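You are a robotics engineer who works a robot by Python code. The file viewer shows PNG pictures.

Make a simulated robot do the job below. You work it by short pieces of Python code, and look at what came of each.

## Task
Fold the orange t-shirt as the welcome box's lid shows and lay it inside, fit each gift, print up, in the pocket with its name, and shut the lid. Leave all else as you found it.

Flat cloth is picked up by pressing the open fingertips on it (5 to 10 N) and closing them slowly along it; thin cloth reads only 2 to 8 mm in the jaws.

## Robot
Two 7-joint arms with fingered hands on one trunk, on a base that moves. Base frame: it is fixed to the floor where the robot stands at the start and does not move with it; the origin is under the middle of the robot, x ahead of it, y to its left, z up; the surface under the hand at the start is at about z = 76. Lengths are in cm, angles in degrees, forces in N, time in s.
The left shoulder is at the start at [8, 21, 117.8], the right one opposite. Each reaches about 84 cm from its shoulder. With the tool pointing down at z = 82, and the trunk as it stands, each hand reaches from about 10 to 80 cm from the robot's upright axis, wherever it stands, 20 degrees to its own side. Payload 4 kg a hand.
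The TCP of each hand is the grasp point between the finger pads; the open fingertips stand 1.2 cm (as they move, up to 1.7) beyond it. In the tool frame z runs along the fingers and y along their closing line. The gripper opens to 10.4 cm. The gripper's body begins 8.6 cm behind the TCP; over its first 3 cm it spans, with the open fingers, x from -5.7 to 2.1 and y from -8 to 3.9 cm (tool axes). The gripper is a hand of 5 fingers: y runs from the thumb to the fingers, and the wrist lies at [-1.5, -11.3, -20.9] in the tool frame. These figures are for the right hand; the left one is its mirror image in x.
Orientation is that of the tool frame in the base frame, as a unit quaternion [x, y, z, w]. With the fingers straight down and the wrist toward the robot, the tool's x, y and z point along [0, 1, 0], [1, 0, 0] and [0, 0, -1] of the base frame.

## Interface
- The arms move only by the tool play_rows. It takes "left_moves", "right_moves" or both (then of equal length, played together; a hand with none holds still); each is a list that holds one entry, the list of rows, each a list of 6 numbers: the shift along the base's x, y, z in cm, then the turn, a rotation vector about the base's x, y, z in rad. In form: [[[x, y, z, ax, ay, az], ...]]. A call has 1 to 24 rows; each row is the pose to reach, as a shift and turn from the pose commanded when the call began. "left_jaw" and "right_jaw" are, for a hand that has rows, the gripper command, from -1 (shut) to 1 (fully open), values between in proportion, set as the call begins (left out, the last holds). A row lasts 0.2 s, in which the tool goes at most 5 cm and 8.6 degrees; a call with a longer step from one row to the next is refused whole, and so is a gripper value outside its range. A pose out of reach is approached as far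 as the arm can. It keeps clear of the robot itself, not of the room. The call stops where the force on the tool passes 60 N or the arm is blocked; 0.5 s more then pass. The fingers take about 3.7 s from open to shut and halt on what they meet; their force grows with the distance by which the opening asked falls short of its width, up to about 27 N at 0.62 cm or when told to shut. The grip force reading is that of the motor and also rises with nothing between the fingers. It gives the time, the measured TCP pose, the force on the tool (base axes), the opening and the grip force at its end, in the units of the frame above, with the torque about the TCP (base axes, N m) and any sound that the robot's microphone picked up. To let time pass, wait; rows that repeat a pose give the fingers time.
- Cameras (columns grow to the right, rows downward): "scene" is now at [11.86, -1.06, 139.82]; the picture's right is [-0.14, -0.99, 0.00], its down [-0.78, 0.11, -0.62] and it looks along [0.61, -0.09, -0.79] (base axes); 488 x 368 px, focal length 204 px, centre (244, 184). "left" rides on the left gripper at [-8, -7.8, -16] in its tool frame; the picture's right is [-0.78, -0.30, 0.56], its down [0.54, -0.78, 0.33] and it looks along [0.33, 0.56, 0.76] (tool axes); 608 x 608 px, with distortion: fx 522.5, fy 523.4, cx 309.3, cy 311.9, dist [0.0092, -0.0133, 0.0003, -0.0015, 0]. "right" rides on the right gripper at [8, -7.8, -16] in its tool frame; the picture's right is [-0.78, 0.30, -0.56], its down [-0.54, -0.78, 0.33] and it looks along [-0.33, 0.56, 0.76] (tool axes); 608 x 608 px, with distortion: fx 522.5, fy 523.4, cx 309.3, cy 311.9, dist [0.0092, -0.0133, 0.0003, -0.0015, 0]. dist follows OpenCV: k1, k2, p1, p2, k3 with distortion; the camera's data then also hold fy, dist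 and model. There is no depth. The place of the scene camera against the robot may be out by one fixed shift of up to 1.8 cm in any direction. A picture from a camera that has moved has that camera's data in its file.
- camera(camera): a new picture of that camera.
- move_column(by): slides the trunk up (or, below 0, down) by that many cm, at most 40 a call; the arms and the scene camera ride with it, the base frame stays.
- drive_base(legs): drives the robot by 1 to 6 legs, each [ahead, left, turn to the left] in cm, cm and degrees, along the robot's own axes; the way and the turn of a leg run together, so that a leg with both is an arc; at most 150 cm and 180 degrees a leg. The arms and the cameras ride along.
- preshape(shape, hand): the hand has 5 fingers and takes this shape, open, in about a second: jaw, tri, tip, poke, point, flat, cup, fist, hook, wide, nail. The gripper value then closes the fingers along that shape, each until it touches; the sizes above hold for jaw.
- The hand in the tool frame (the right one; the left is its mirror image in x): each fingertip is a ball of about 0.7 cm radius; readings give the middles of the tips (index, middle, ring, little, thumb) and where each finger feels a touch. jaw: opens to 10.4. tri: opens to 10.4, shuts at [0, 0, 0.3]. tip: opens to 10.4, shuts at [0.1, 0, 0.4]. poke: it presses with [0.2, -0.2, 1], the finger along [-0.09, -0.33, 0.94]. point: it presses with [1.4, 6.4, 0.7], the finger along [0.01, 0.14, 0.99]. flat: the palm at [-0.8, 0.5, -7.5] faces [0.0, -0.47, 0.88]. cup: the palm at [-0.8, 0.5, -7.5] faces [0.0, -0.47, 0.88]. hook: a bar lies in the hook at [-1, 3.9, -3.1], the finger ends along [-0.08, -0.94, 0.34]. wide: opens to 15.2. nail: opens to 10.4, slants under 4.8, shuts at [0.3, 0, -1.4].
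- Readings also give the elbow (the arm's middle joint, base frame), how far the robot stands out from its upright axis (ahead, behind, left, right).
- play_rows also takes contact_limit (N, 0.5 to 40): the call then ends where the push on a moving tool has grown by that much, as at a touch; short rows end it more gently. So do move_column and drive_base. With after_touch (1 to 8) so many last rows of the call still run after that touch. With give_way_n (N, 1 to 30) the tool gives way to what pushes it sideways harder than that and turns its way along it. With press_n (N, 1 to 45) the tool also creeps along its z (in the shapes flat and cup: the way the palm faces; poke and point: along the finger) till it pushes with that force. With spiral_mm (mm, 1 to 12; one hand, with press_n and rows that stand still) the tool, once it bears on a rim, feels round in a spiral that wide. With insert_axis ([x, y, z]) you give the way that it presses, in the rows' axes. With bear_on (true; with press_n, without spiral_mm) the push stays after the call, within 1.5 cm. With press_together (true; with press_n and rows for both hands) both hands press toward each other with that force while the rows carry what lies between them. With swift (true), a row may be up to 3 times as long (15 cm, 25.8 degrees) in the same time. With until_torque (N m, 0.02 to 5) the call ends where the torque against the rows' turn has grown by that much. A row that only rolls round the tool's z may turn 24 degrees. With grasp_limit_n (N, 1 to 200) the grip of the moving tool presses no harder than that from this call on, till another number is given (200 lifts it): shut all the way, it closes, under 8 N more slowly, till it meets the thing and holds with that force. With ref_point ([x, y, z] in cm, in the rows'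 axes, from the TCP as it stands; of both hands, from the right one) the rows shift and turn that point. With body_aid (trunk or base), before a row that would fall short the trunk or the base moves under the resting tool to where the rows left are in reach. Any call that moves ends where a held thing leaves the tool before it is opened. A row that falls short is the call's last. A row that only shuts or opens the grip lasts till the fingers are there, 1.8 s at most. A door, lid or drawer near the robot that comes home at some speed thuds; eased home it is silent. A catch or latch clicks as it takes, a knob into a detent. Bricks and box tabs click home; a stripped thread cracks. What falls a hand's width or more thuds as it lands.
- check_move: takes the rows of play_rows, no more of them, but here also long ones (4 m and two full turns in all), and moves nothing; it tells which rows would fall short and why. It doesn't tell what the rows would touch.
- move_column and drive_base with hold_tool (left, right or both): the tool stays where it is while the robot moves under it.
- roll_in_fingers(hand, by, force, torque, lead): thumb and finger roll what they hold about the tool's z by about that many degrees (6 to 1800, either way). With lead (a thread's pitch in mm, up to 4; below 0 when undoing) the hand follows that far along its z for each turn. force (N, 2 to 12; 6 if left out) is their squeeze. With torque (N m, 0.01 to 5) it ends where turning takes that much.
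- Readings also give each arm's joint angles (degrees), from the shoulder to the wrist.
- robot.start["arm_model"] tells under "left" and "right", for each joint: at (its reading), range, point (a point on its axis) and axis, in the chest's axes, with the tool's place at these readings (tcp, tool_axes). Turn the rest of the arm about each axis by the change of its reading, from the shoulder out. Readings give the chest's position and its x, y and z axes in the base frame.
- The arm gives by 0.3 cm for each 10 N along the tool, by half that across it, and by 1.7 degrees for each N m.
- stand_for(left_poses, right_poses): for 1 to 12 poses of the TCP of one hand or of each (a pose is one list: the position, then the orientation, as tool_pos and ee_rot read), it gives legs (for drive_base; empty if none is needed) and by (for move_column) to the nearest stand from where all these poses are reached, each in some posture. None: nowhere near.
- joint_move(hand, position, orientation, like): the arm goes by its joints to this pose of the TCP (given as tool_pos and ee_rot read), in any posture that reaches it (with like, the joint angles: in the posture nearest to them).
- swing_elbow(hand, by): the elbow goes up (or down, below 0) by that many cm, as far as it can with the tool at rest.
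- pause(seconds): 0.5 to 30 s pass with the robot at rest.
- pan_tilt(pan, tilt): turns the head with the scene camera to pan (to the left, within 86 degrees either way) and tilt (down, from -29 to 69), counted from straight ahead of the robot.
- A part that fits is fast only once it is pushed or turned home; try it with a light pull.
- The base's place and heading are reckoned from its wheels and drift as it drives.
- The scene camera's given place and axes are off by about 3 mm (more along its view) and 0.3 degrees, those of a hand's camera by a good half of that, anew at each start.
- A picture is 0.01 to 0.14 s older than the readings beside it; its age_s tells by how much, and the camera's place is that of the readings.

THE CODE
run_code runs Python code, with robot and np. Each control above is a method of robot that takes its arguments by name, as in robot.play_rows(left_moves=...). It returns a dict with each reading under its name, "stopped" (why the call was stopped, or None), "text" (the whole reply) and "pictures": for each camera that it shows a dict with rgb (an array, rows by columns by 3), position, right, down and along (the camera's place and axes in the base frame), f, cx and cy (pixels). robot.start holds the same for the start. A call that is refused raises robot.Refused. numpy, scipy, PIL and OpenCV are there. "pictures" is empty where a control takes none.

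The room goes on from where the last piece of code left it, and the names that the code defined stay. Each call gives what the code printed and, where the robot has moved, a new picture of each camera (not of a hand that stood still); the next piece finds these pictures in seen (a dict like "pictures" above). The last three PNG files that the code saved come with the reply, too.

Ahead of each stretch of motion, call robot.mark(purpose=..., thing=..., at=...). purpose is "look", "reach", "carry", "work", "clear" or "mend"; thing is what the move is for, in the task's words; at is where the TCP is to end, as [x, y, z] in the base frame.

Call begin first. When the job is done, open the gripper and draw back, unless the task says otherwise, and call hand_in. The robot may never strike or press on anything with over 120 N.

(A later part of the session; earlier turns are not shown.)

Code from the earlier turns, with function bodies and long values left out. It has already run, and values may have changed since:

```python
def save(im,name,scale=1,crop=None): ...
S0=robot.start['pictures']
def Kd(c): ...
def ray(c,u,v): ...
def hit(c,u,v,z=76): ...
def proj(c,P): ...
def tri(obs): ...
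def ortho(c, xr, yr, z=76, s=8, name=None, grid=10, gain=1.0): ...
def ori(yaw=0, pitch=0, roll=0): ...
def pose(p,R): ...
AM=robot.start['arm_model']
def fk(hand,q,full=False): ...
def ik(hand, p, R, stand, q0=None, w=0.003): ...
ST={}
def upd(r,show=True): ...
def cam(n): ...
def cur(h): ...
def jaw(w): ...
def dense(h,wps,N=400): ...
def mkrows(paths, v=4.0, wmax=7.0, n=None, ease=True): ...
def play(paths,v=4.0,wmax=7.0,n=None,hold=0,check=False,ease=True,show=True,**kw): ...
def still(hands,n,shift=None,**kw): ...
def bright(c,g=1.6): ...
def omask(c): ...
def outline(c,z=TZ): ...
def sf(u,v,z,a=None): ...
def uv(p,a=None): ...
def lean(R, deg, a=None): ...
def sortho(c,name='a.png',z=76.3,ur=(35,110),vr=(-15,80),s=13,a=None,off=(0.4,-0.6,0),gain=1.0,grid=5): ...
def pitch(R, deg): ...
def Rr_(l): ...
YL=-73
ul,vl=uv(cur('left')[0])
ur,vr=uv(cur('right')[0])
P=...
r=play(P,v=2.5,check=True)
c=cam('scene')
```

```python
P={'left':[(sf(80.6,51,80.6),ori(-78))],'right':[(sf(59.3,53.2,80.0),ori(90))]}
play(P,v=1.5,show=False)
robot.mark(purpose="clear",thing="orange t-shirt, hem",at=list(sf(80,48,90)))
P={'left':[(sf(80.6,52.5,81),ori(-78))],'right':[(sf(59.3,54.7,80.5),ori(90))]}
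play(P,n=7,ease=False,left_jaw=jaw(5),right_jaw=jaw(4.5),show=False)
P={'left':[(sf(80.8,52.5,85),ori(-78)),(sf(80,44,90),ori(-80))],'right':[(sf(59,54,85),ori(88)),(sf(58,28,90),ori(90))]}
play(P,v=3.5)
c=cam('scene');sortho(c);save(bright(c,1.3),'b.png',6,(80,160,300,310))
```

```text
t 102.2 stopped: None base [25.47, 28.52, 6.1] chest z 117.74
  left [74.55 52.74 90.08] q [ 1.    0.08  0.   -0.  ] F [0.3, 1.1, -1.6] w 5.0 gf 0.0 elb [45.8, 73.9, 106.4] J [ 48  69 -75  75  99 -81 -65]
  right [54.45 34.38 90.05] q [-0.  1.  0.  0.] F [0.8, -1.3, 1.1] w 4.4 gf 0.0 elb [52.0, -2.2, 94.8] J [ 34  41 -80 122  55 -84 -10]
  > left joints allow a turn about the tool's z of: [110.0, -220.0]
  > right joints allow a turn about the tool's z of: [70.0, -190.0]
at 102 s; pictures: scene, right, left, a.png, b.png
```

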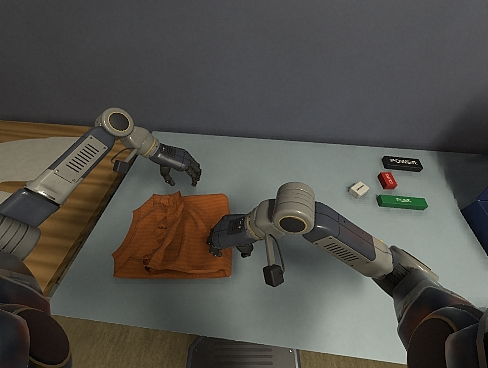

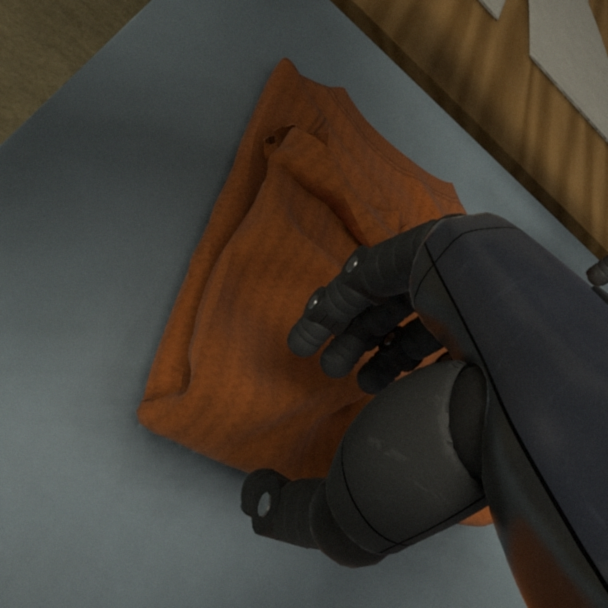

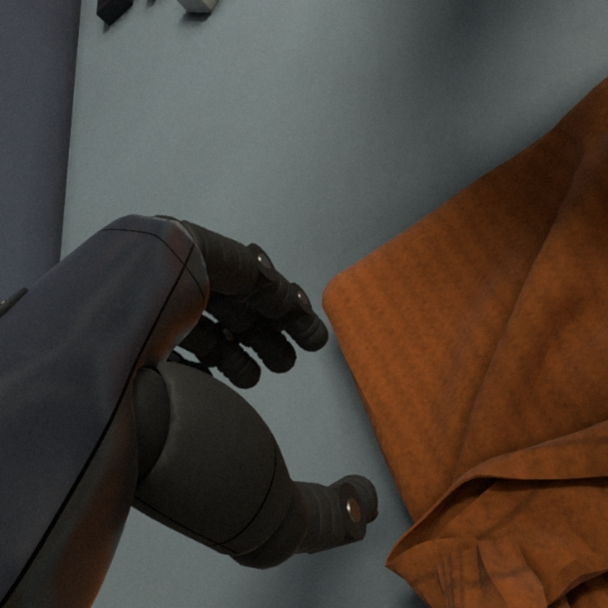

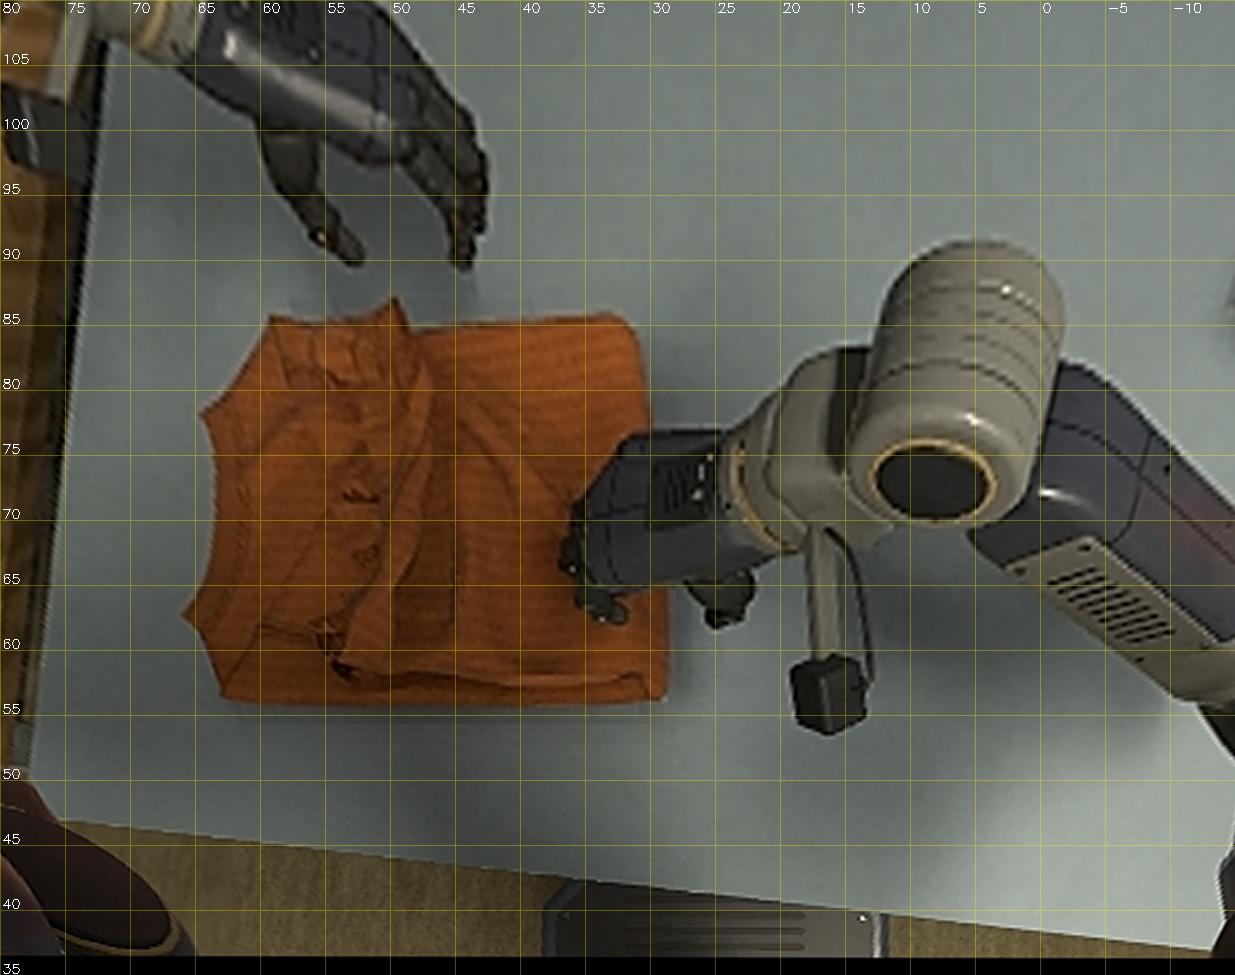

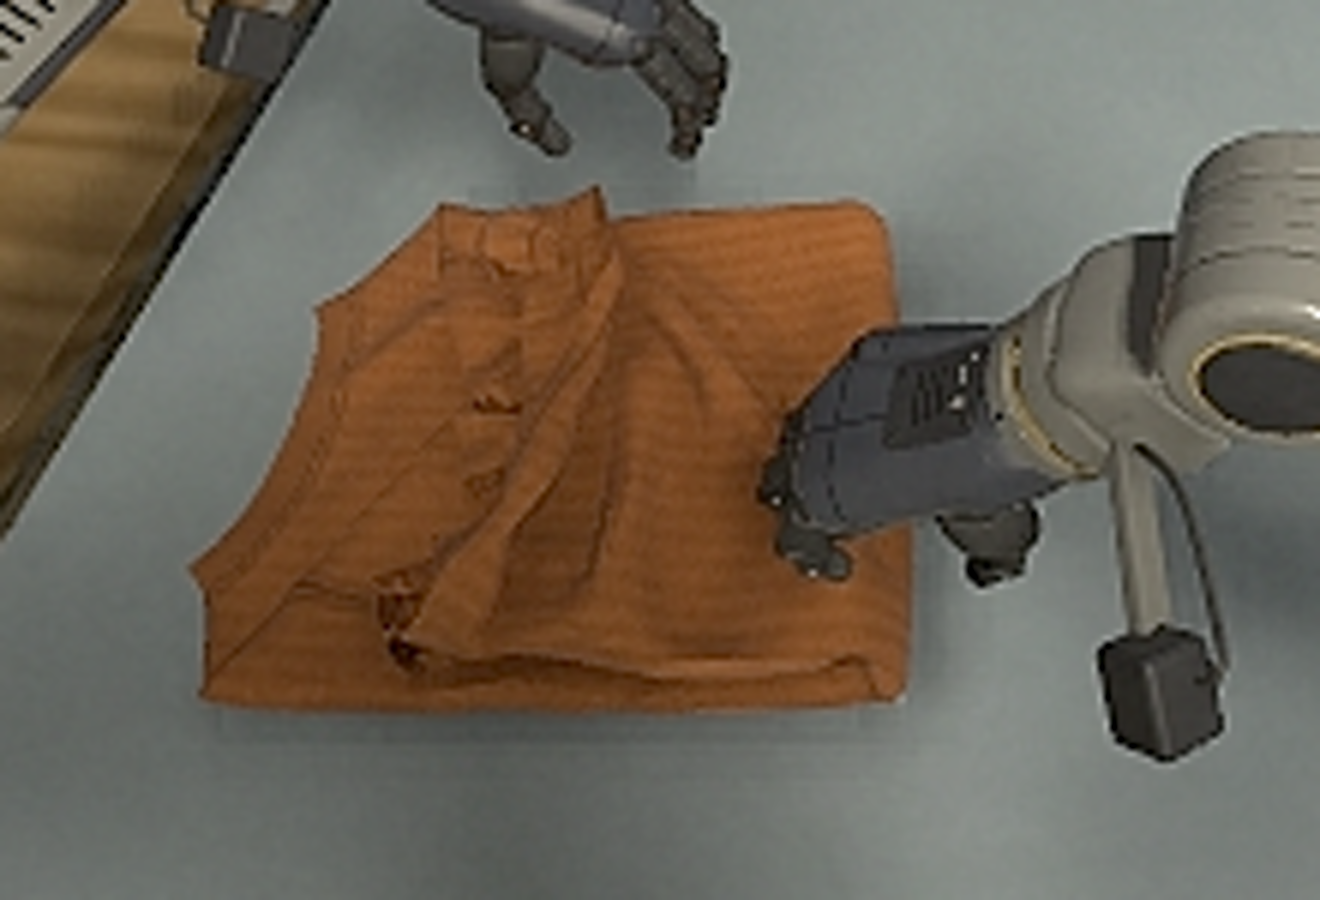

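```python
OFF=np.array([0.4,-0.6,0.0])
def sc(c):
    d=dict(c);d['position']=np.array(c['position'])+OFF;return d
cs=sc(c);cl=seen['left'];cr=seen['right']
for o in ([(cs,230.3,276),(cr,139,415)],[(cs,226,194.5),(cl,324,295)],[(cs,80+203/6,160+695/6),(cr,287,59)],[(cs,80+193/6,160+570/6),(cr,342,87)],[(cs,80+318/6,160+310/6),(cr,454,183)]):
    P_,e=tri(o);print(uv(P_),P_[2],e)
s0=sc(S0['scene'])
b=hit(s0,351,216.6,76.1);print('front-left bottom',b)
for z in (80,81,82,83): print(z,'FLtop',hit(s0,360,207,z),'BLtop',hit(s0,315.6,129.4,z),'div top',hit(s0,394.6,128,z),'BRtop',hit(s0,435.6,118.4,z),'div front',hit(s0,457,193.6,z))
print('BL bottom',hit(s0,311.4,141,76.1),'div bottom',hit(s0,391,132.6,76.5),hit(s0,447,194.5,76.5))
# lid corner: left edge shares y with the box's left side
for px in [(336.6,7),(356.6,28),(337,114),(412,3),(428,2.5)]:
    r_=ray(s0,*px);p=s0['position'];print(px,p+r_*(-43.8-p[1])/r_[1], r_)
```

```text
[54.97 28.44] 80.74553544022801 [np.float64(0.23220769651329082), np.float64(0.23220769651327783)]
[83.54 31.26] 78.58456946675432 [np.float64(0.06840687222558033), np.float64(0.06840687222557626)]
[55.66 61.16] 78.80420394717129 [np.float64(0.12842658246866562), np.float64(0.12842658246867192)]
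[61.77 64.63] 77.68830574471693 [np.float64(0.20913114724672102), np.float64(0.20913114724672577)]
[76.69 63.2 ] 77.94765434897866 [np.float64(0.17272360222292163), np.float64(0.17272360222293054)]
front-left bottom [ 42.22 -43.97  76.1 ]
80 FLtop [ 43.48 -46.13  80.  ] BLtop [ 86.64 -46.09  80.  ] div top [ 82.59 -83.68  80.  ] BRtop [  87.03 -108.54   80.  ] div front [ 44.03 -83.45  80.  ]
81 FLtop [ 42.96 -45.39  81.  ] BLtop [ 85.39 -45.34  81.  ] div top [ 81.41 -82.31  81.  ] BRtop [  85.78 -106.76   81.  ] div front [ 43.5  -82.08  81.  ]
82 FLtop [ 42.43 -44.65  82.  ] BLtop [ 84.15 -44.6   82.  ] div top [ 80.23 -80.94  82.  ] BRtop [  84.53 -104.97   82.  ] div front [ 42.97 -80.71  82.  ]
83 FLtop [ 41.91 -43.9   83.  ] BLtop [ 82.91 -43.86  83.  ] div top [ 79.06 -79.57  83.  ] BRtop [  83.28 -103.18   83.  ] div front [ 42.44 -79.35  83.  ]
BL bottom [ 83.22 -43.88  76.1 ] div bottom [ 83.53 -84.57  76.5 ] [ 46.03 -84.14  76.5 ]
(336.6, 7) [ 94.58 -43.8  122.97] [ 0.88 -0.45 -0.18]
(356.6, 28) [ 79.12 -43.8  121.26] [ 0.82 -0.52 -0.23]
(337, 114) [ 72.31 -43.8   97.59] [ 0.71 -0.5  -0.5 ]
(412, 3) [ 62.66 -43.8  129.73] [ 0.76 -0.63 -0.15]
(428, 2.5) [ 58.65 -43.8  130.53] [ 0.73 -0.67 -0.15]
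at 102 s; pictures: none, as the robot has not moved
```

```python
sortho(cr,'a.png',z=76.6,ur=(50,90),vr=(22,70),s=20,gain=1.4,grid=2)
sortho(cl,'b.png',z=78,ur=(60,90),vr=(22,60),s=20,gain=1.4,grid=2)
def best(h,p,R,st):
    out=[]
    for q0 in ([40,60,-70,90,40,-70,10],[0,60,-70,80,20,-70,40],[70,60,-90,100,40,-80,30]):
        q,e,el=ik(h,p,R,st,np.array(q0,float))
        rg=np.array(AM[h]['range']);m=np.minimum(q-rg[:,0],rg[:,1]-q).min()
        out.append((e>0.2,-m,q,e,el))
    out.sort(key=lambda t:t[:2]);return out[0][2:]
for st in [(18,52,-45,117.8),(18,58,-50,117.8),(20,50,-35,117.8),(16,62,-60,117.8)]:
    print(st)
    for h,p,R in [('left',sf(80,33,77.5),ori(-93)),('right',sf(59.5,31,77.5),ori(-70))]:
        q,e,el=best(h,p,R,st);print('  ',h,q.round(),round(e,2),el)
    st2=st[:3]+(140,)
    for h,p,R in [('left',sf(80,33,126),ori(-93)),('right',sf(59.5,31,126),ori(-70))]:
        q,e,el=best(h,p,R,st2);print('    up',h,q.round(),round(e,2),el)
for st in [(8,-64,0,140),(8,-64,0,132)]:
    print(st)
    for x,z,pt in [(82,120,0),(64,97,0),(46,80,-20)]:
        q,e,el=best('left',[x,-54,z],ori(-12,pt),st);print('  ',x,z,q.round(),round(e,2),el)
```

```text
(18, 52, -45, 117.8)
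   left [ 67.  34. -54.  77.  60. -81. -63.] 0.0 [52.98 68.86 92.34]
   right [ -30.   55.  -80.   66.   22. -103.  118.] 0.0 [ 32.26  23.71 100.33]
    up left [ 67.  72. -53.  88.  90. -94. -33.] 0.0 [ 64.32  73.61 129.6 ]
    up right [ -27.  104.  -93.   76.   74. -112.  122.] 0.01 [ 36.27  21.09 147.42]
(18, 58, -50, 117.8)
   left [ 66.  35. -54.  76.  59. -77. -57.] 0.0 [54.85 71.58 92.61]
   right [-25.  55. -81.  67.  20. -98. 111.] 0.0 [ 28.86  26.71 100.46]
    up left [ 66.  73. -54.  87.  87. -91. -29.] 0.0 [ 66.32  75.16 130.05]
    up right [ -23.   99.  -87.   77.   64. -112.  112.] 0.0 [ 32.85  23.31 144.59]
(20, 50, -35, 117.8)
   left [ 63.  47. -78.  77.  76. -66. -56.] 0.0 [57.2  74.93 97.23]
   right [ -32.   33.  -49.   76.  -11. -112.  105.] 0.02 [30.22 26.23 92.06]
    up left [ 56.  73. -55.  87.  90. -92. -32.] 0.0 [ 64.88  74.49 130.24]
    up right [ -20.  110.  -97.   87.   85. -112.  135.] 0.01 [ 41.43  19.18 150.56]
(16, 62, -60, 117.8)
   left [ 72.  35. -49.  74.  57. -78. -59.] 0.0 [54.19 70.72 92.6 ]
   right [-35.  61. -81.  53.  25. -86. 103.] 0.0 [ 25.04  32.05 103.1 ]
    up left [ 75.  73. -53.  84.  86. -92. -30.] 0.0 [ 65.52  74.61 129.91]
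    up right [ -33.   88.  -72.   64.   42. -111.   93.] 0.0 [ 27.91  29.4  138.66]
(8, -64, 0, 140)
   82 120 [ 10.  84. -69.  38.  60. -62.  15.] 0.01 [ 45.28 -35.71 136.11]
   64 97 [ 37.  47. -89.  79.  24. -54.  41.] 0.0 [ 32.9  -28.08 119.78]
   46 80 [  53.   23. -103.   73.   14.  -55.   35.] 0.0 [ 22.2  -31.97 112.65]
(8, -64, 0, 132)
   82 120 [  7.  89. -56.  35.  54. -72.  11.] 0.0 [ 45.91 -37.6  130.6 ]
   64 97 [ 37.  55. -85.  89.  32. -65.  42.] 0.0 [ 34.87 -26.54 114.91]
   46 80 [  56.   31. -106.   89.   19.  -68.   39.] 0.0 [ 23.72 -28.83 106.51]
at 102 s; pictures: a.png, b.png
```

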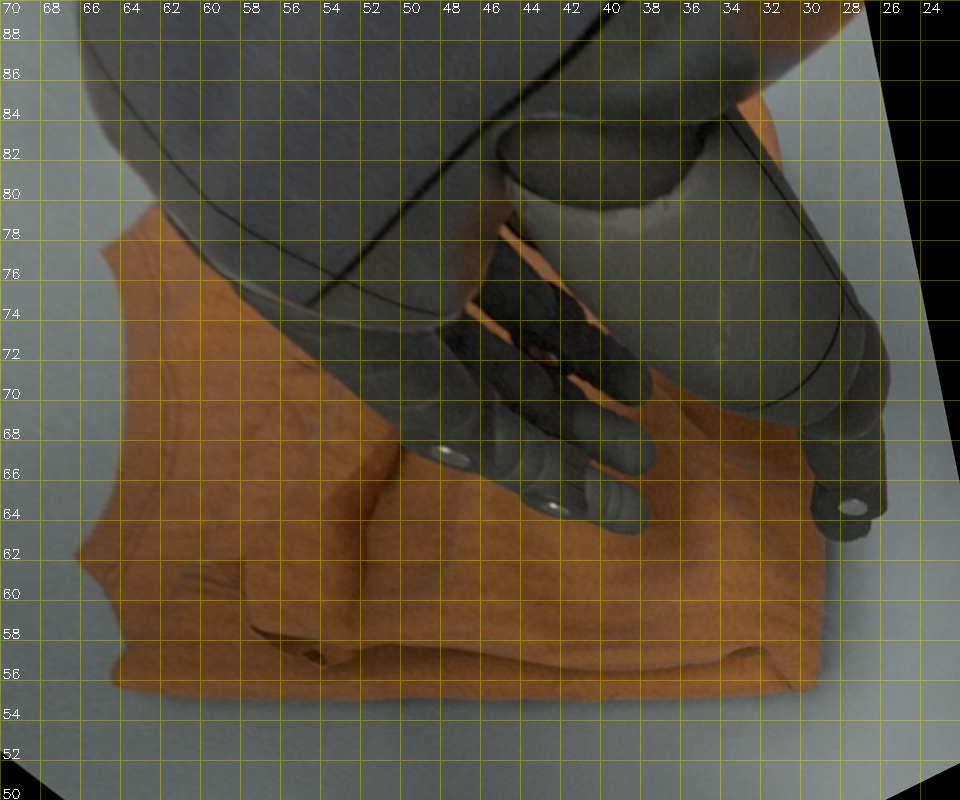

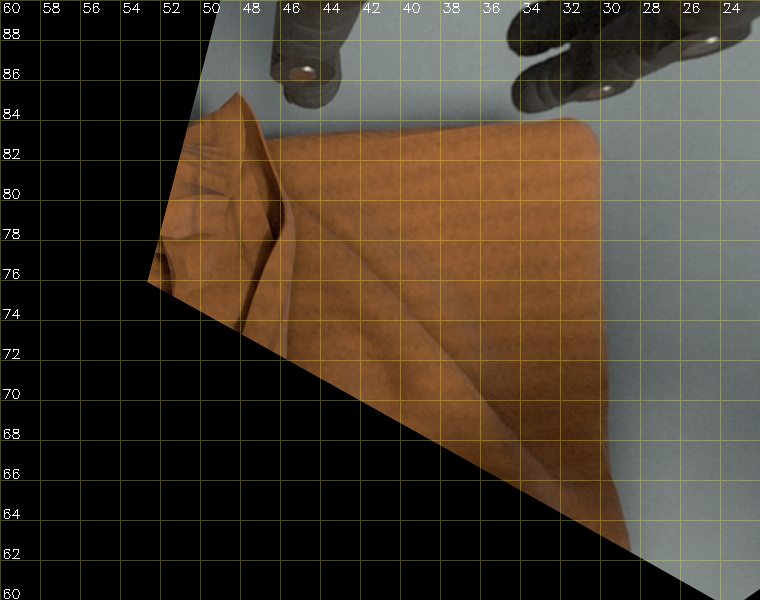

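```python
def leg_to(x,y,h):
    x0,y0,h0=ST['robot x, y, heading'];th=np.radians(h-h0)
    M=np.eye(2) if abs(th)<1e-4 else np.array([[np.sin(th),-(1-np.cos(th))],[1-np.cos(th),np.sin(th)]])/th
    a=np.radians(h0);Rm=np.array([[np.cos(a),-np.sin(a)],[np.sin(a),np.cos(a)]])
    d=np.linalg.solve(Rm@M,np.array([x-x0,y-y0]));return [float(d[0]),float(d[1]),float(h-h0)]
L=leg_to(15,57,-55);print(L)
robot.mark(purpose="reach",thing="folded t-shirt, fold edge",at=list(sf(80,32,77.6)))
upd(robot.drive_base(legs=[L]))
print(ST['stands out'])
YL,YR=-93,-72
P={'left':[(sf(74,28,89),ori(-112)),(sf(79.8,31.8,84),ori(YL))],
   'right':[(sf(50,31,89),ori(-30)),(sf(59.8,29.4,84),ori(YR))]}
r=play(P,v=3,wmax=7.5,check=True)
```

```text
[-22.363625484495703, 22.65057834404609, -61.1]
t 105.6 stopped: None base [15.08, 56.98, -54.1] chest z 117.74
  left [60.55 26.26 90.08] q [ 0.9  -0.43  0.    0.  ] F [0.5, -0.4, -2.7] w 5.0 gf 0.0 elb [64.8, 61.7, 106.4] J [ 48  69 -75  75  99 -81 -65]
  right [34.68 34.66 90.05] q [0.5  0.86 0.   0.  ] F [-1.3, -1.6, 2.1] w 4.4 gf 0.0 elb [1.7, 18.7, 94.8] J [ 34  41 -80 122  55 -84 -10]
[58.0, 27.0, 50.0, 40.0]
check 15 every row is in reach
left fingertips at the last pose, as now bent (base frame): [[74.9, 37.5, 83.6], [76.6, 37.4, 83.6], [78.2, 37.3, 84.0], [79.7, 37.0, 85.2], [75.9, 43.9, 83.7]]
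right fingertips at the last pose, as now bent (base frame): [[57.5, 33.4, 83.5], [56.0, 32.8, 83.6], [54.3, 32.3, 84.0], [53.0, 31.6, 85.2], [55.1, 38.9, 83.6]]
at 106 s; pictures: scene, right, left
```

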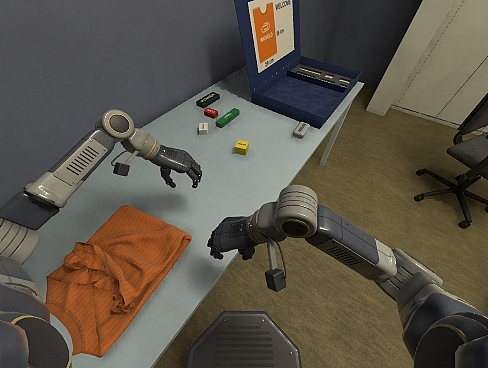

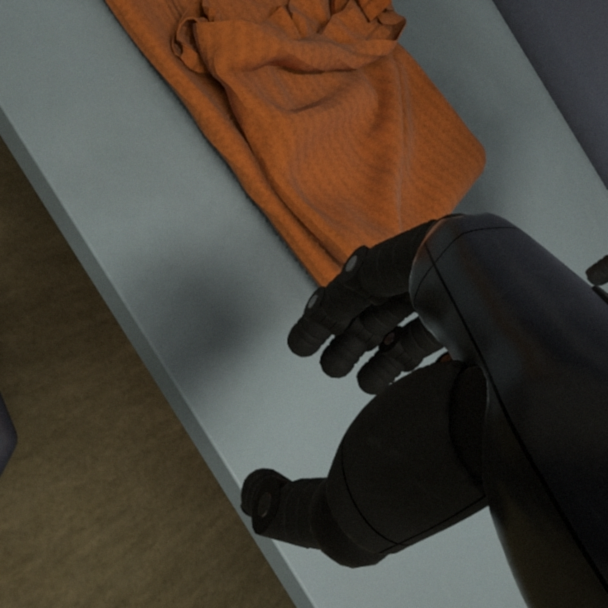

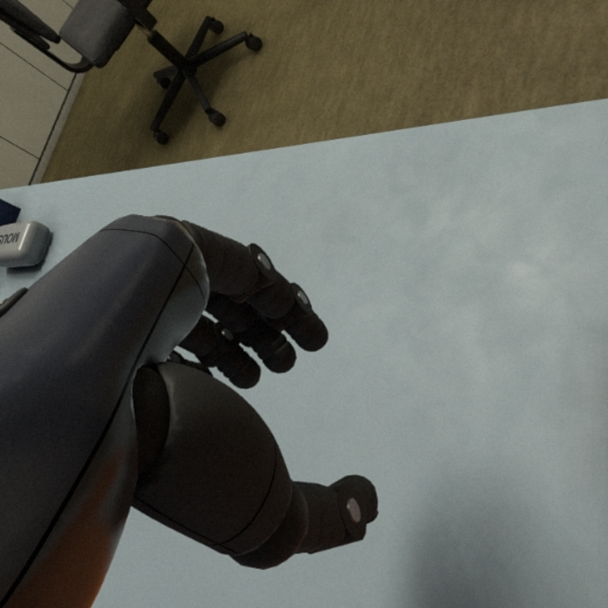

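```python
c=seen['scene']
for p in [(417,199),(421,173),(467,228),(455,190)]: print('chair',hit(c,*p,3))
robot.mark(purpose="reach",thing="folded t-shirt, fold edge",at=list(sf(80,32,77.6)))
play(P,v=3,wmax=7.5,left_jaw=jaw(4.6),right_jaw=jaw(3.8))
sortho(cam('right'),'b.png',z=77.2,ur=(50,74),vr=(20,44),s=28,gain=1.4,grid=2)
sortho(cam('left'),'c.png',z=77.2,ur=(66,90),vr=(20,44),s=28,gain=1.4,grid=2)
sortho(cam('scene'),off=(0,0,0))
```

```text
chair [ -36.7 -108.2    3. ]
chair [ -35.   -141.09    3.  ]
chair [ -70.33 -101.37    3.  ]
chair [ -60.77 -136.72    3.  ]
t 109.2 stopped: None base [15.08, 56.99, -54.1] chest z 117.83
  left [75.71 40.62 83.98] q [ 1.   -0.03  0.    0.  ] F [0.6, -1.5, -2.9] w 4.59 gf 0.0 elb [59.1, 75.6, 102.1] J [ 80  59 -79  79  85 -67 -49]
  right [56.12 36.01 83.94] q [ 0.99  0.16  0.   -0.  ] F [-1.0, -1.7, 1.1] w 3.51 gf 0.1 elb [25.7, 30.9, 99.6] J [ -40   55  -52   59    4 -102   94]
  > left joints allow a turn about the tool's z of: [130.0, -200.0]
  > right joints allow a turn about the tool's z of: [50.0, -170.0]
at 109 s; pictures: scene, right, left, b.png, c.png, a.png
```

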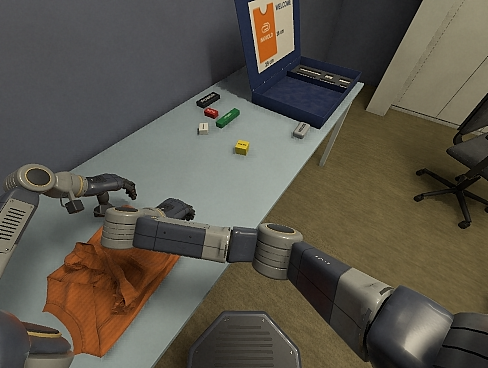

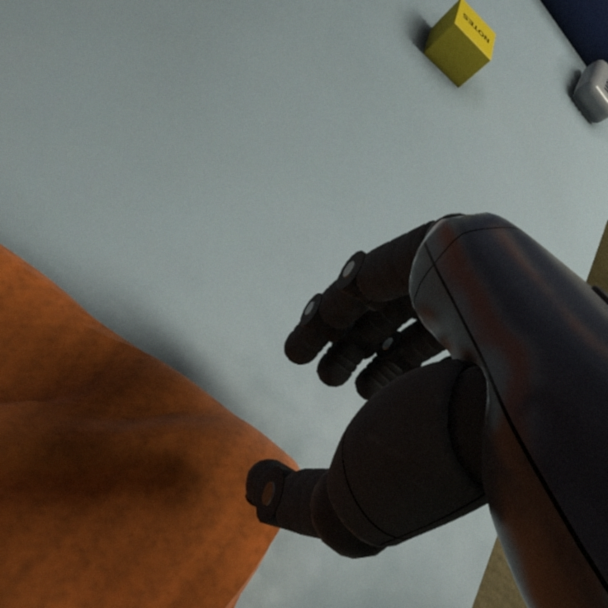

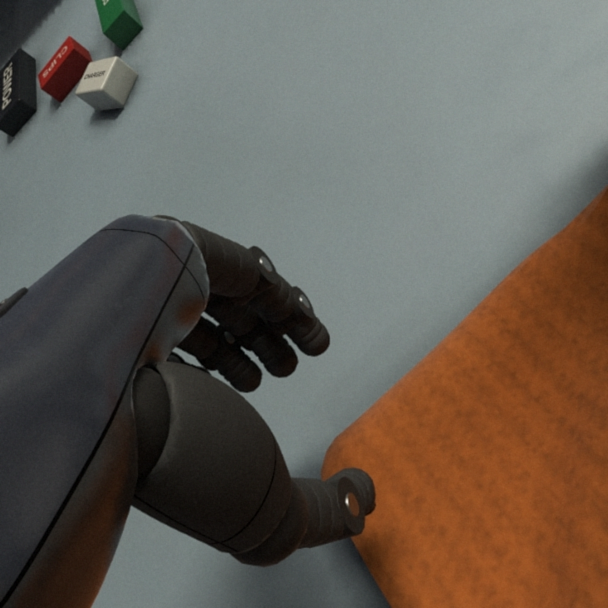

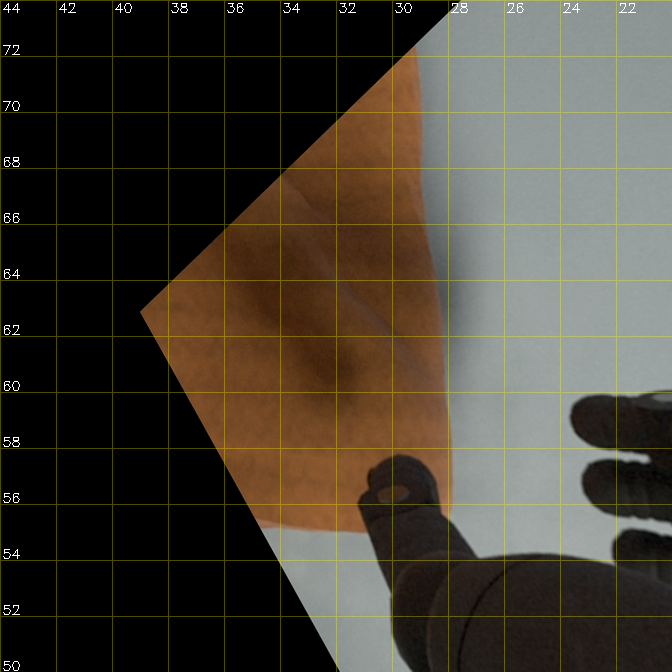

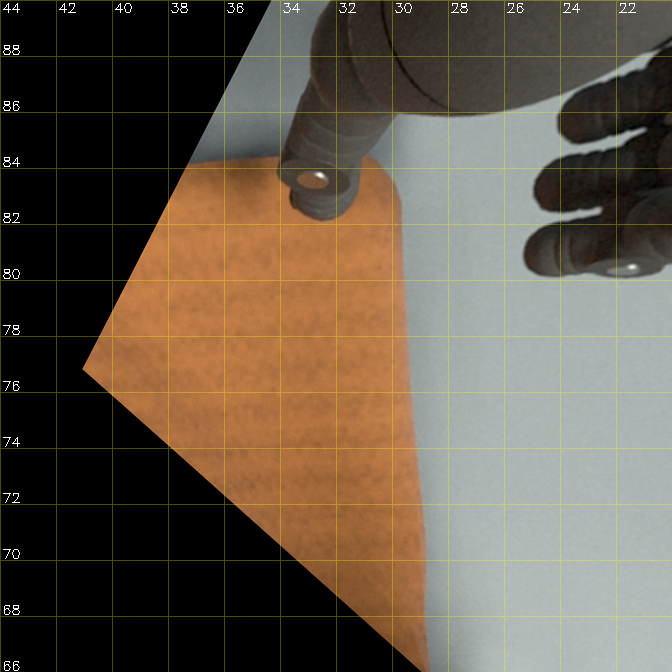

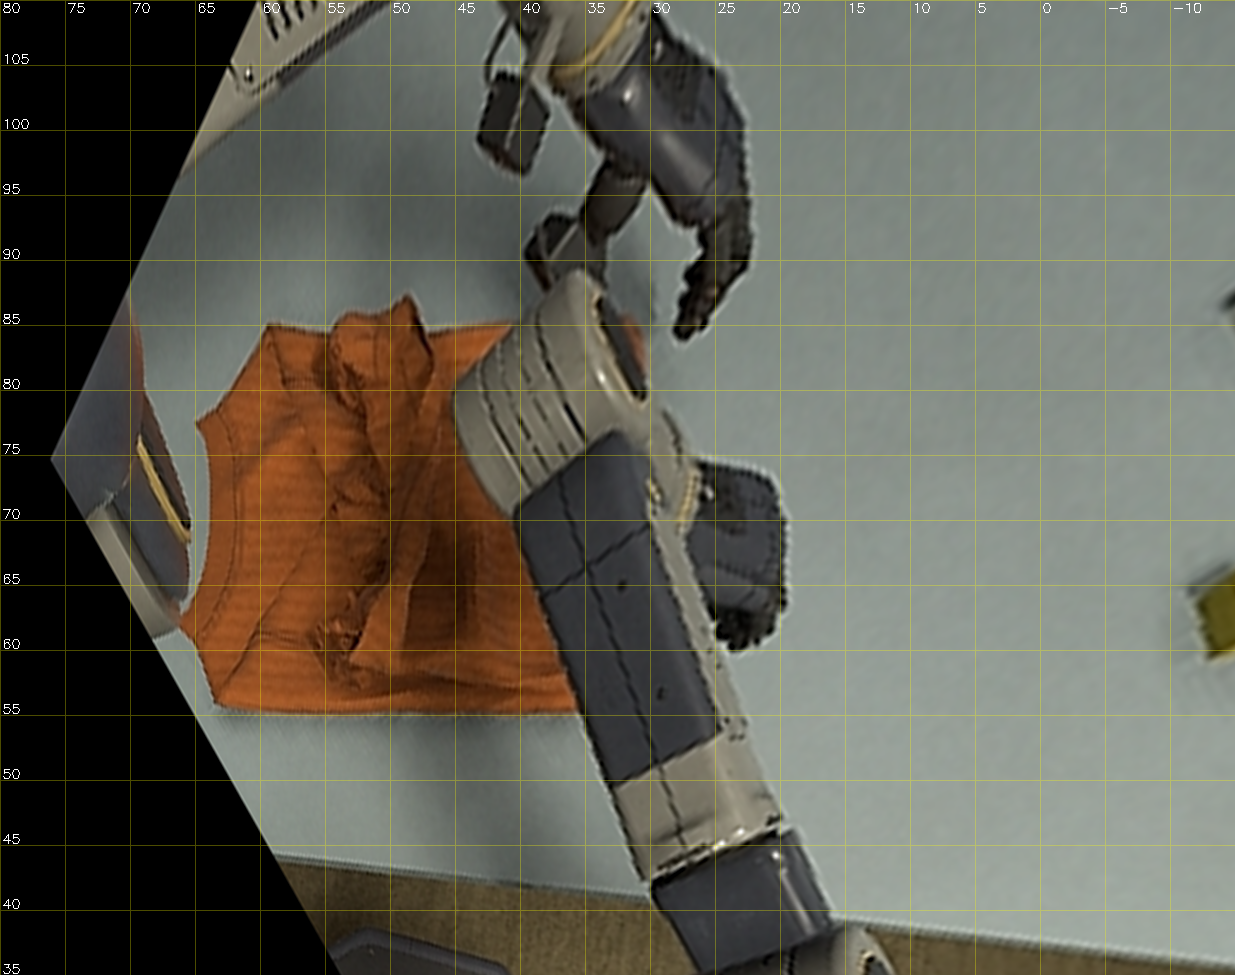

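```python
RL=pitch(ori(YL),-5);RR=pitch(ori(YR),-6)
play({'left':[(sf(79.8,31.7,78.6),RL)],'right':[(sf(59.9,29.5,78.6),RR)]},v=1.6,show=False)
r=still(['left','right'],8,press_n=6)
save(bright(cam('right'),1.4),'b.png',2,(100,230,520,608));save(bright(cam('left'),1.4),'c.png',2,(100,230,520,608))
```

```text
t 112.5 stopped: None base [15.08, 56.99, -54.1] chest z 117.69
  left [75.73 40.62 77.49] q [ 1.   -0.03  0.   -0.05] F [-1.2, -0.9, 6.1] w 4.59 gf 0.1 elb [59.2, 73.69, 100.7] J [ 76  56 -83  72  79 -63 -50]
  right [56.13 36.16 78.11] q [ 0.99  0.15 -0.01 -0.05] F [-0.2, -1.1, 2.4] w 3.55 gf 0.1 elb [24.8, 31.1, 98.4] J [-40  52 -52  52   7 -94  95]
  > left_mean force: [-0.32, -1.2, 2.16]
  > left_touch: [[-1.03, 3.03, 1.22], -, -, -, -]
  > right_mean force: [-0.18, -2.28, 2.84]
  > left joints allow a turn about the tool's z of: [100.0, -160.0]
  > right joints allow a turn about the tool's z of: [40.0, -150.0]
at 113 s; pictures: scene, right, left, b.png, c.png
```

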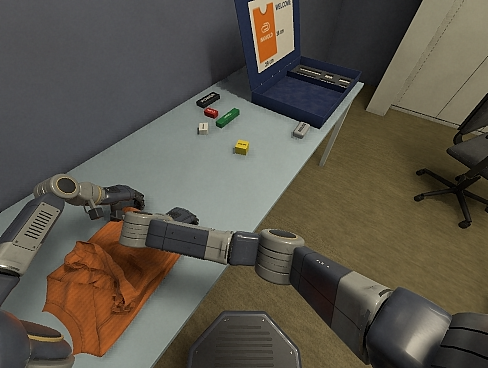

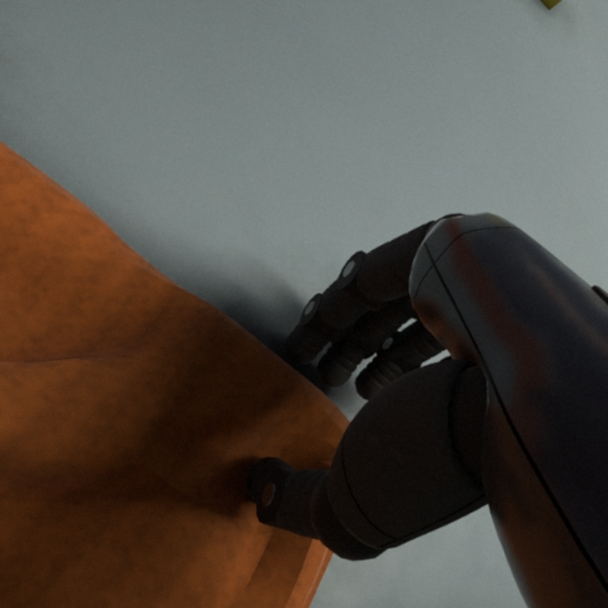

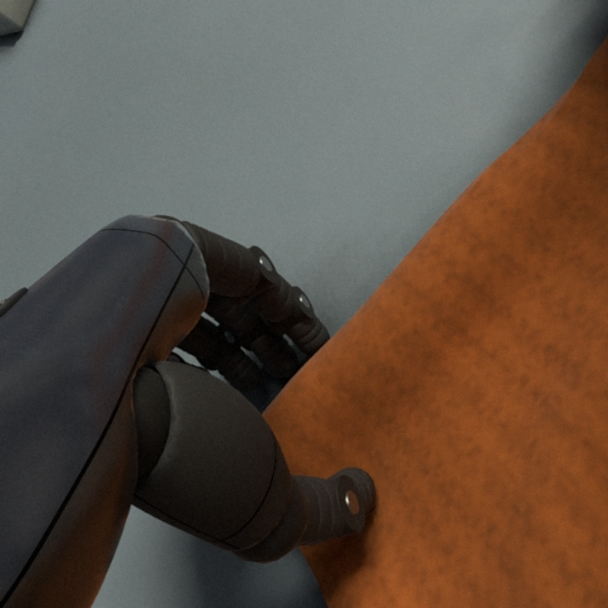

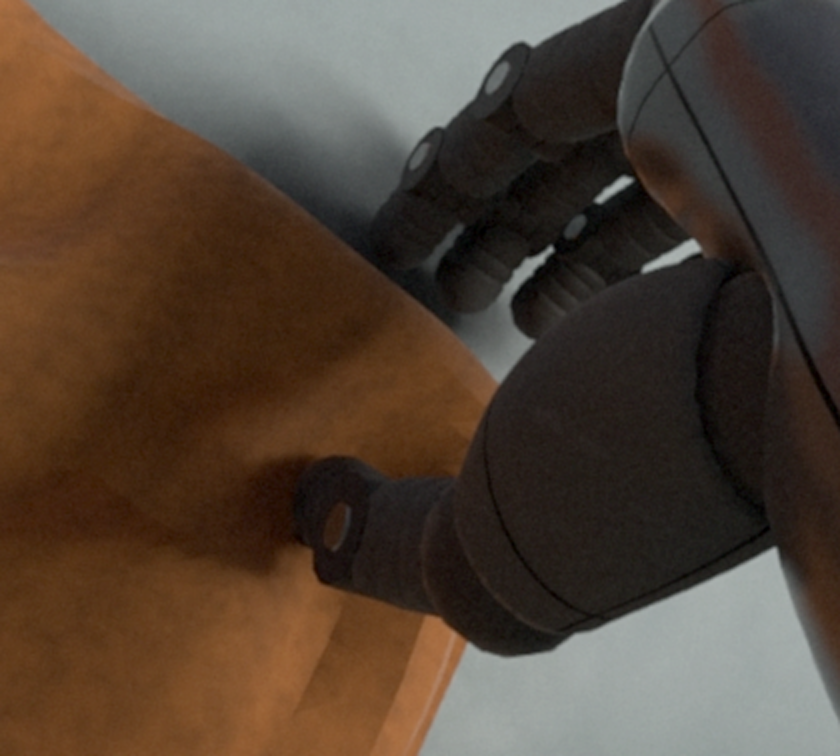

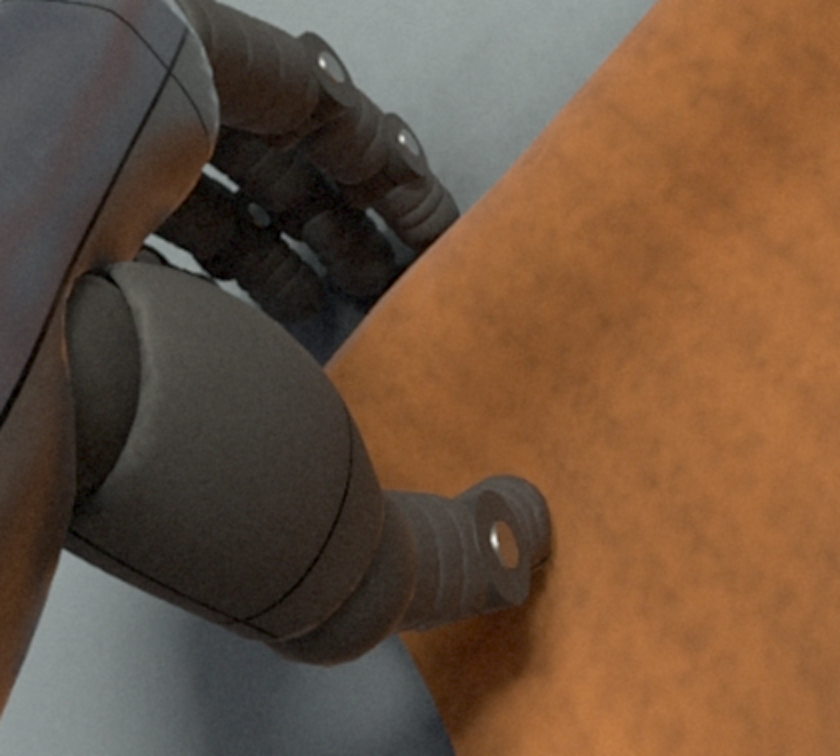

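```python
r=still(['right'],2,shift={'right':[0,0,-0.55]})
r=still(['left','right'],9,shift={'right':sf(0,1.0,0),'left':sf(0,1.5,0)},press_n=6,right_jaw=-1,left_jaw=-1)
print(ST['left_fingertips'],ST['right_fingertips'])
save(bright(cam('right'),1.4),'b.png',2,(100,230,520,608));save(bright(cam('left'),1.4),'c.png',2,(100,230,520,608))
```

```text
t 114.0 stopped: None base [15.09, 56.99, -54.1] chest z 117.7
  left [75.71 40.63 77.5 ] q [ 1.   -0.03  0.   -0.05] F [-0.2, -1.6, 6.8] w 4.59 gf 0.0 elb [59.2, 73.8, 100.8] J [ 76  56 -83  72  79 -63 -50]
  right [56.15 36.14 77.6 ] q [ 0.99  0.15 -0.01 -0.05] F [0.2, -1.6, 5.4] w 3.74 gf 0.0 elb [24.8, 31.2, 98.3] J [-41  52 -52  51   7 -93  95]
  > left_touch: [[-1.02, 3.25, 1.19], -, -, -, -]
  > right joints allow a turn about the tool's z of: [40.0, -150.0]
t 116.6 stopped: None base [15.08, 56.99, -54.1] chest z 117.69
  left [75.47 42.17 77.64] q [ 1.   -0.03  0.   -0.05] F [-1.8, -0.5, 5.5] w 0.15 gf 27.0 elb [58.4, 74.9, 100.5] J [ 79  56 -84  74  79 -64 -51]
  right [55.99 37.04 77.8 ] q [ 0.99  0.15 -0.01 -0.05] F [-0.4, -3.9, 5.0] w 0.0 gf 27.3 elb [24.9, 31.6, 98.3] J [-42  52 -51  51   7 -94  96]
  > left joints allow a turn about the tool's z of: [120.0, -150.0]
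  > right joints allow a turn about the tool's z of: [40.0, -150.0]
[[-0.72, 0.36, 0.38], [1.17, 0.27, 0.38], [2.83, 0.02, 0.06], [4.43, 0.25, -1.25], [0.09, -1.57, 0.18]] [[0.71, 0.2, 0.45], [-0.76, 0.28, 0.36], [-2.81, 0.04, 0.11], [-4.31, 0.07, -1.2], [0.13, -1.61, 0.32]]
at 117 s; pictures: scene, right, left, b.png, c.png
```

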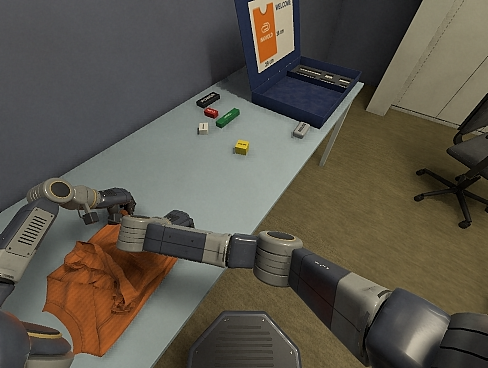

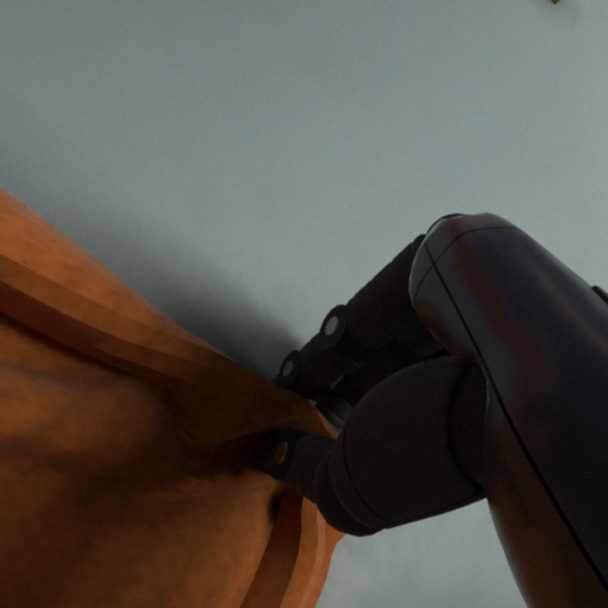

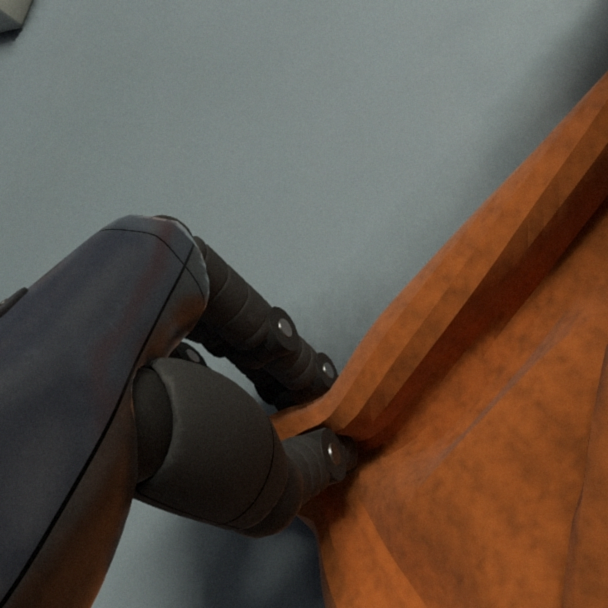

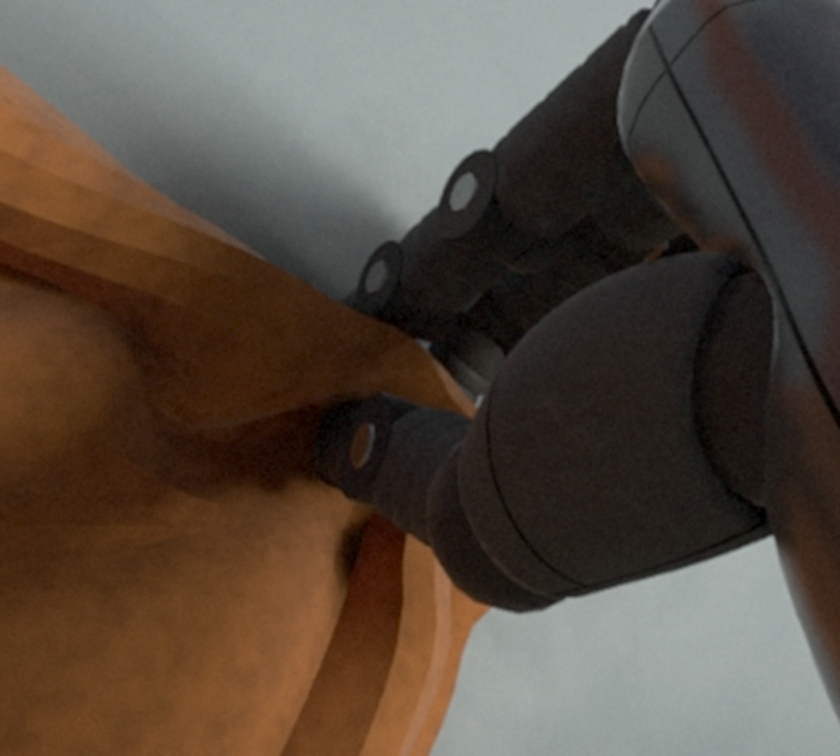

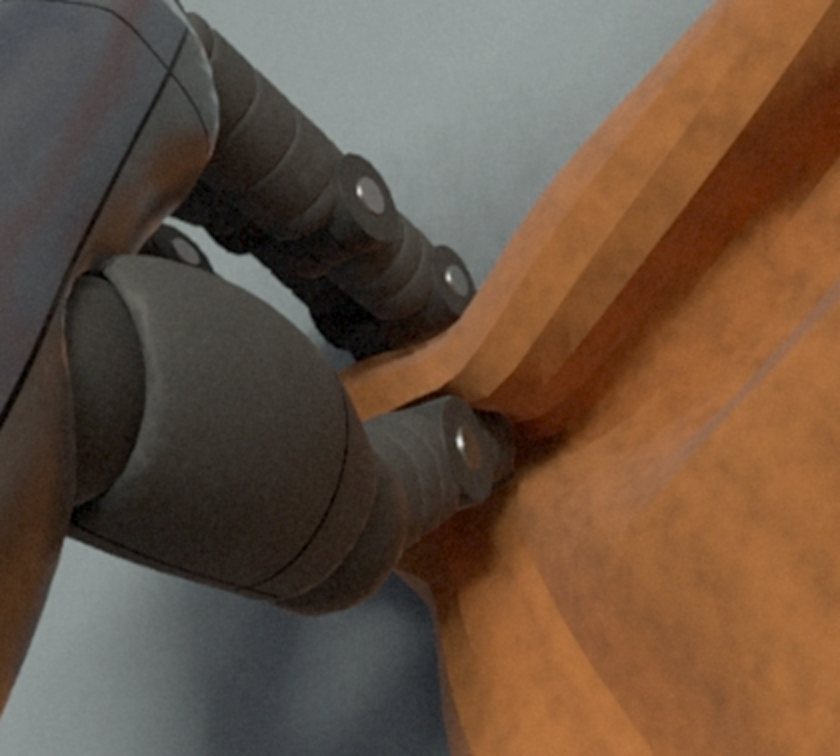

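```python
ul,vl=uv(cur('left')[0]);ur,vr=uv(cur('right')[0]);print(ul,vl,ur,vr)
P={'left':[(sf(ul+0.1,vl,82),ori(YL)),(sf(ul+0.3,vl+0.5,94),ori(YL+2))],'right':[(sf(ur-0.1,vr+0.3,82),ori(YR)),(sf(ur-0.3,vr+1.5,94),ori(YR+4))]}
r=play(P,v=2.5,check=True)
robot.mark(purpose="carry",thing="folded t-shirt",at=[46,-54,80])
if 'every row is in reach' in r['text']:
    play(P,v=2.5)
    print(ST['left_fingertips'],ST['right_fingertips'])
    if ST['left_fingertips'][4][1]<-0.8 and ST['right_fingertips'][4][1]<-0.8:
        upd(robot.move_column(by=28))
        print(ST['left_fingertips'],ST['right_fingertips'],ST['trunk travel left (down, up)'])
```

```text
79.75864747250468 33.35547861081777 59.8231352372954 30.4636535953957
check 8 every row is in reach
left fingertips at the last pose, as now bent (base frame): [[75.1, 42.5, 93.3], [76.6, 42.4, 93.2], [78.5, 42.6, 93.6], [80.0, 42.4, 94.9], [75.9, 44.3, 93.4]]
right fingertips at the last pose, as now bent (base frame): [[56.3, 38.6, 93.4], [54.4, 37.9, 93.4], [52.9, 37.5, 93.7], [51.6, 36.8, 95.0], [54.9, 40.0, 93.5]]
t 119.7 stopped: None base [15.08, 56.99, -54.1] chest z 117.79
  left [75.74 42.64 93.64] q [ 1.   -0.01 -0.    0.  ] F [-0.9, -0.1, -3.0] w 0.0 gf 27.3 elb [60.4, 77.5, 106.2] J [ 83  68 -72  86  90 -76 -40]
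  right [55.5  38.51 93.76] q [ 0.98  0.19 -0.   -0.  ] F [1.8, -2.3, 0.9] w 0.0 gf 27.3 elb [28.1, 30.9, 103.2] J [ -42   63  -50   67    7 -115   89]
  > left joints allow a turn about the tool's z of: [130.0, -200.0]
  > right joints allow a turn about the tool's z of: [0.0, -180.0]
[[-0.72, 0.36, 0.38], [1.09, 0.34, 0.48], [2.83, 0.02, 0.06], [4.43, 0.25, -1.25], [0.12, -1.49, 0.29]] [[0.71, 0.2, 0.45], [-1.32, 0.18, 0.47], [-2.78, -0.02, 0.14], [-4.31, 0.07, -1.2], [-0.03, -1.49, 0.25]]
t 124.1 stopped: None base [15.08, 56.99, -54.1] chest z 145.7
  left [ 75.79  42.68 121.55] q [ 1.   -0.01 -0.    0.  ] F [-2.0, -1.6, -2.1] w 0.0 gf 27.3 elb [60.4, 77.6, 134.1] J [ 83  68 -72  86  90 -76 -40]
  right [ 55.59  38.54 121.63] q [ 0.98  0.19 -0.   -0.  ] F [0.5, -1.8, 0.5] w 0.0 gf 26.9 elb [28.2, 30.8, 131.1] J [ -42   63  -51   67    8 -115   89]
[[-0.72, 0.36, 0.38], [1.09, 0.34, 0.48], [2.83, 0.02, 0.06], [4.43, 0.25, -1.25], [0.12, -1.49, 0.29]] [[0.71, 0.2, 0.45], [-1.32, 0.18, 0.47], [-2.78, -0.02, 0.14], [-4.31, 0.07, -1.2], [-0.03, -1.49, 0.25]] [-83.3, 0.7]
at 124 s; pictures: scene, right, left
```

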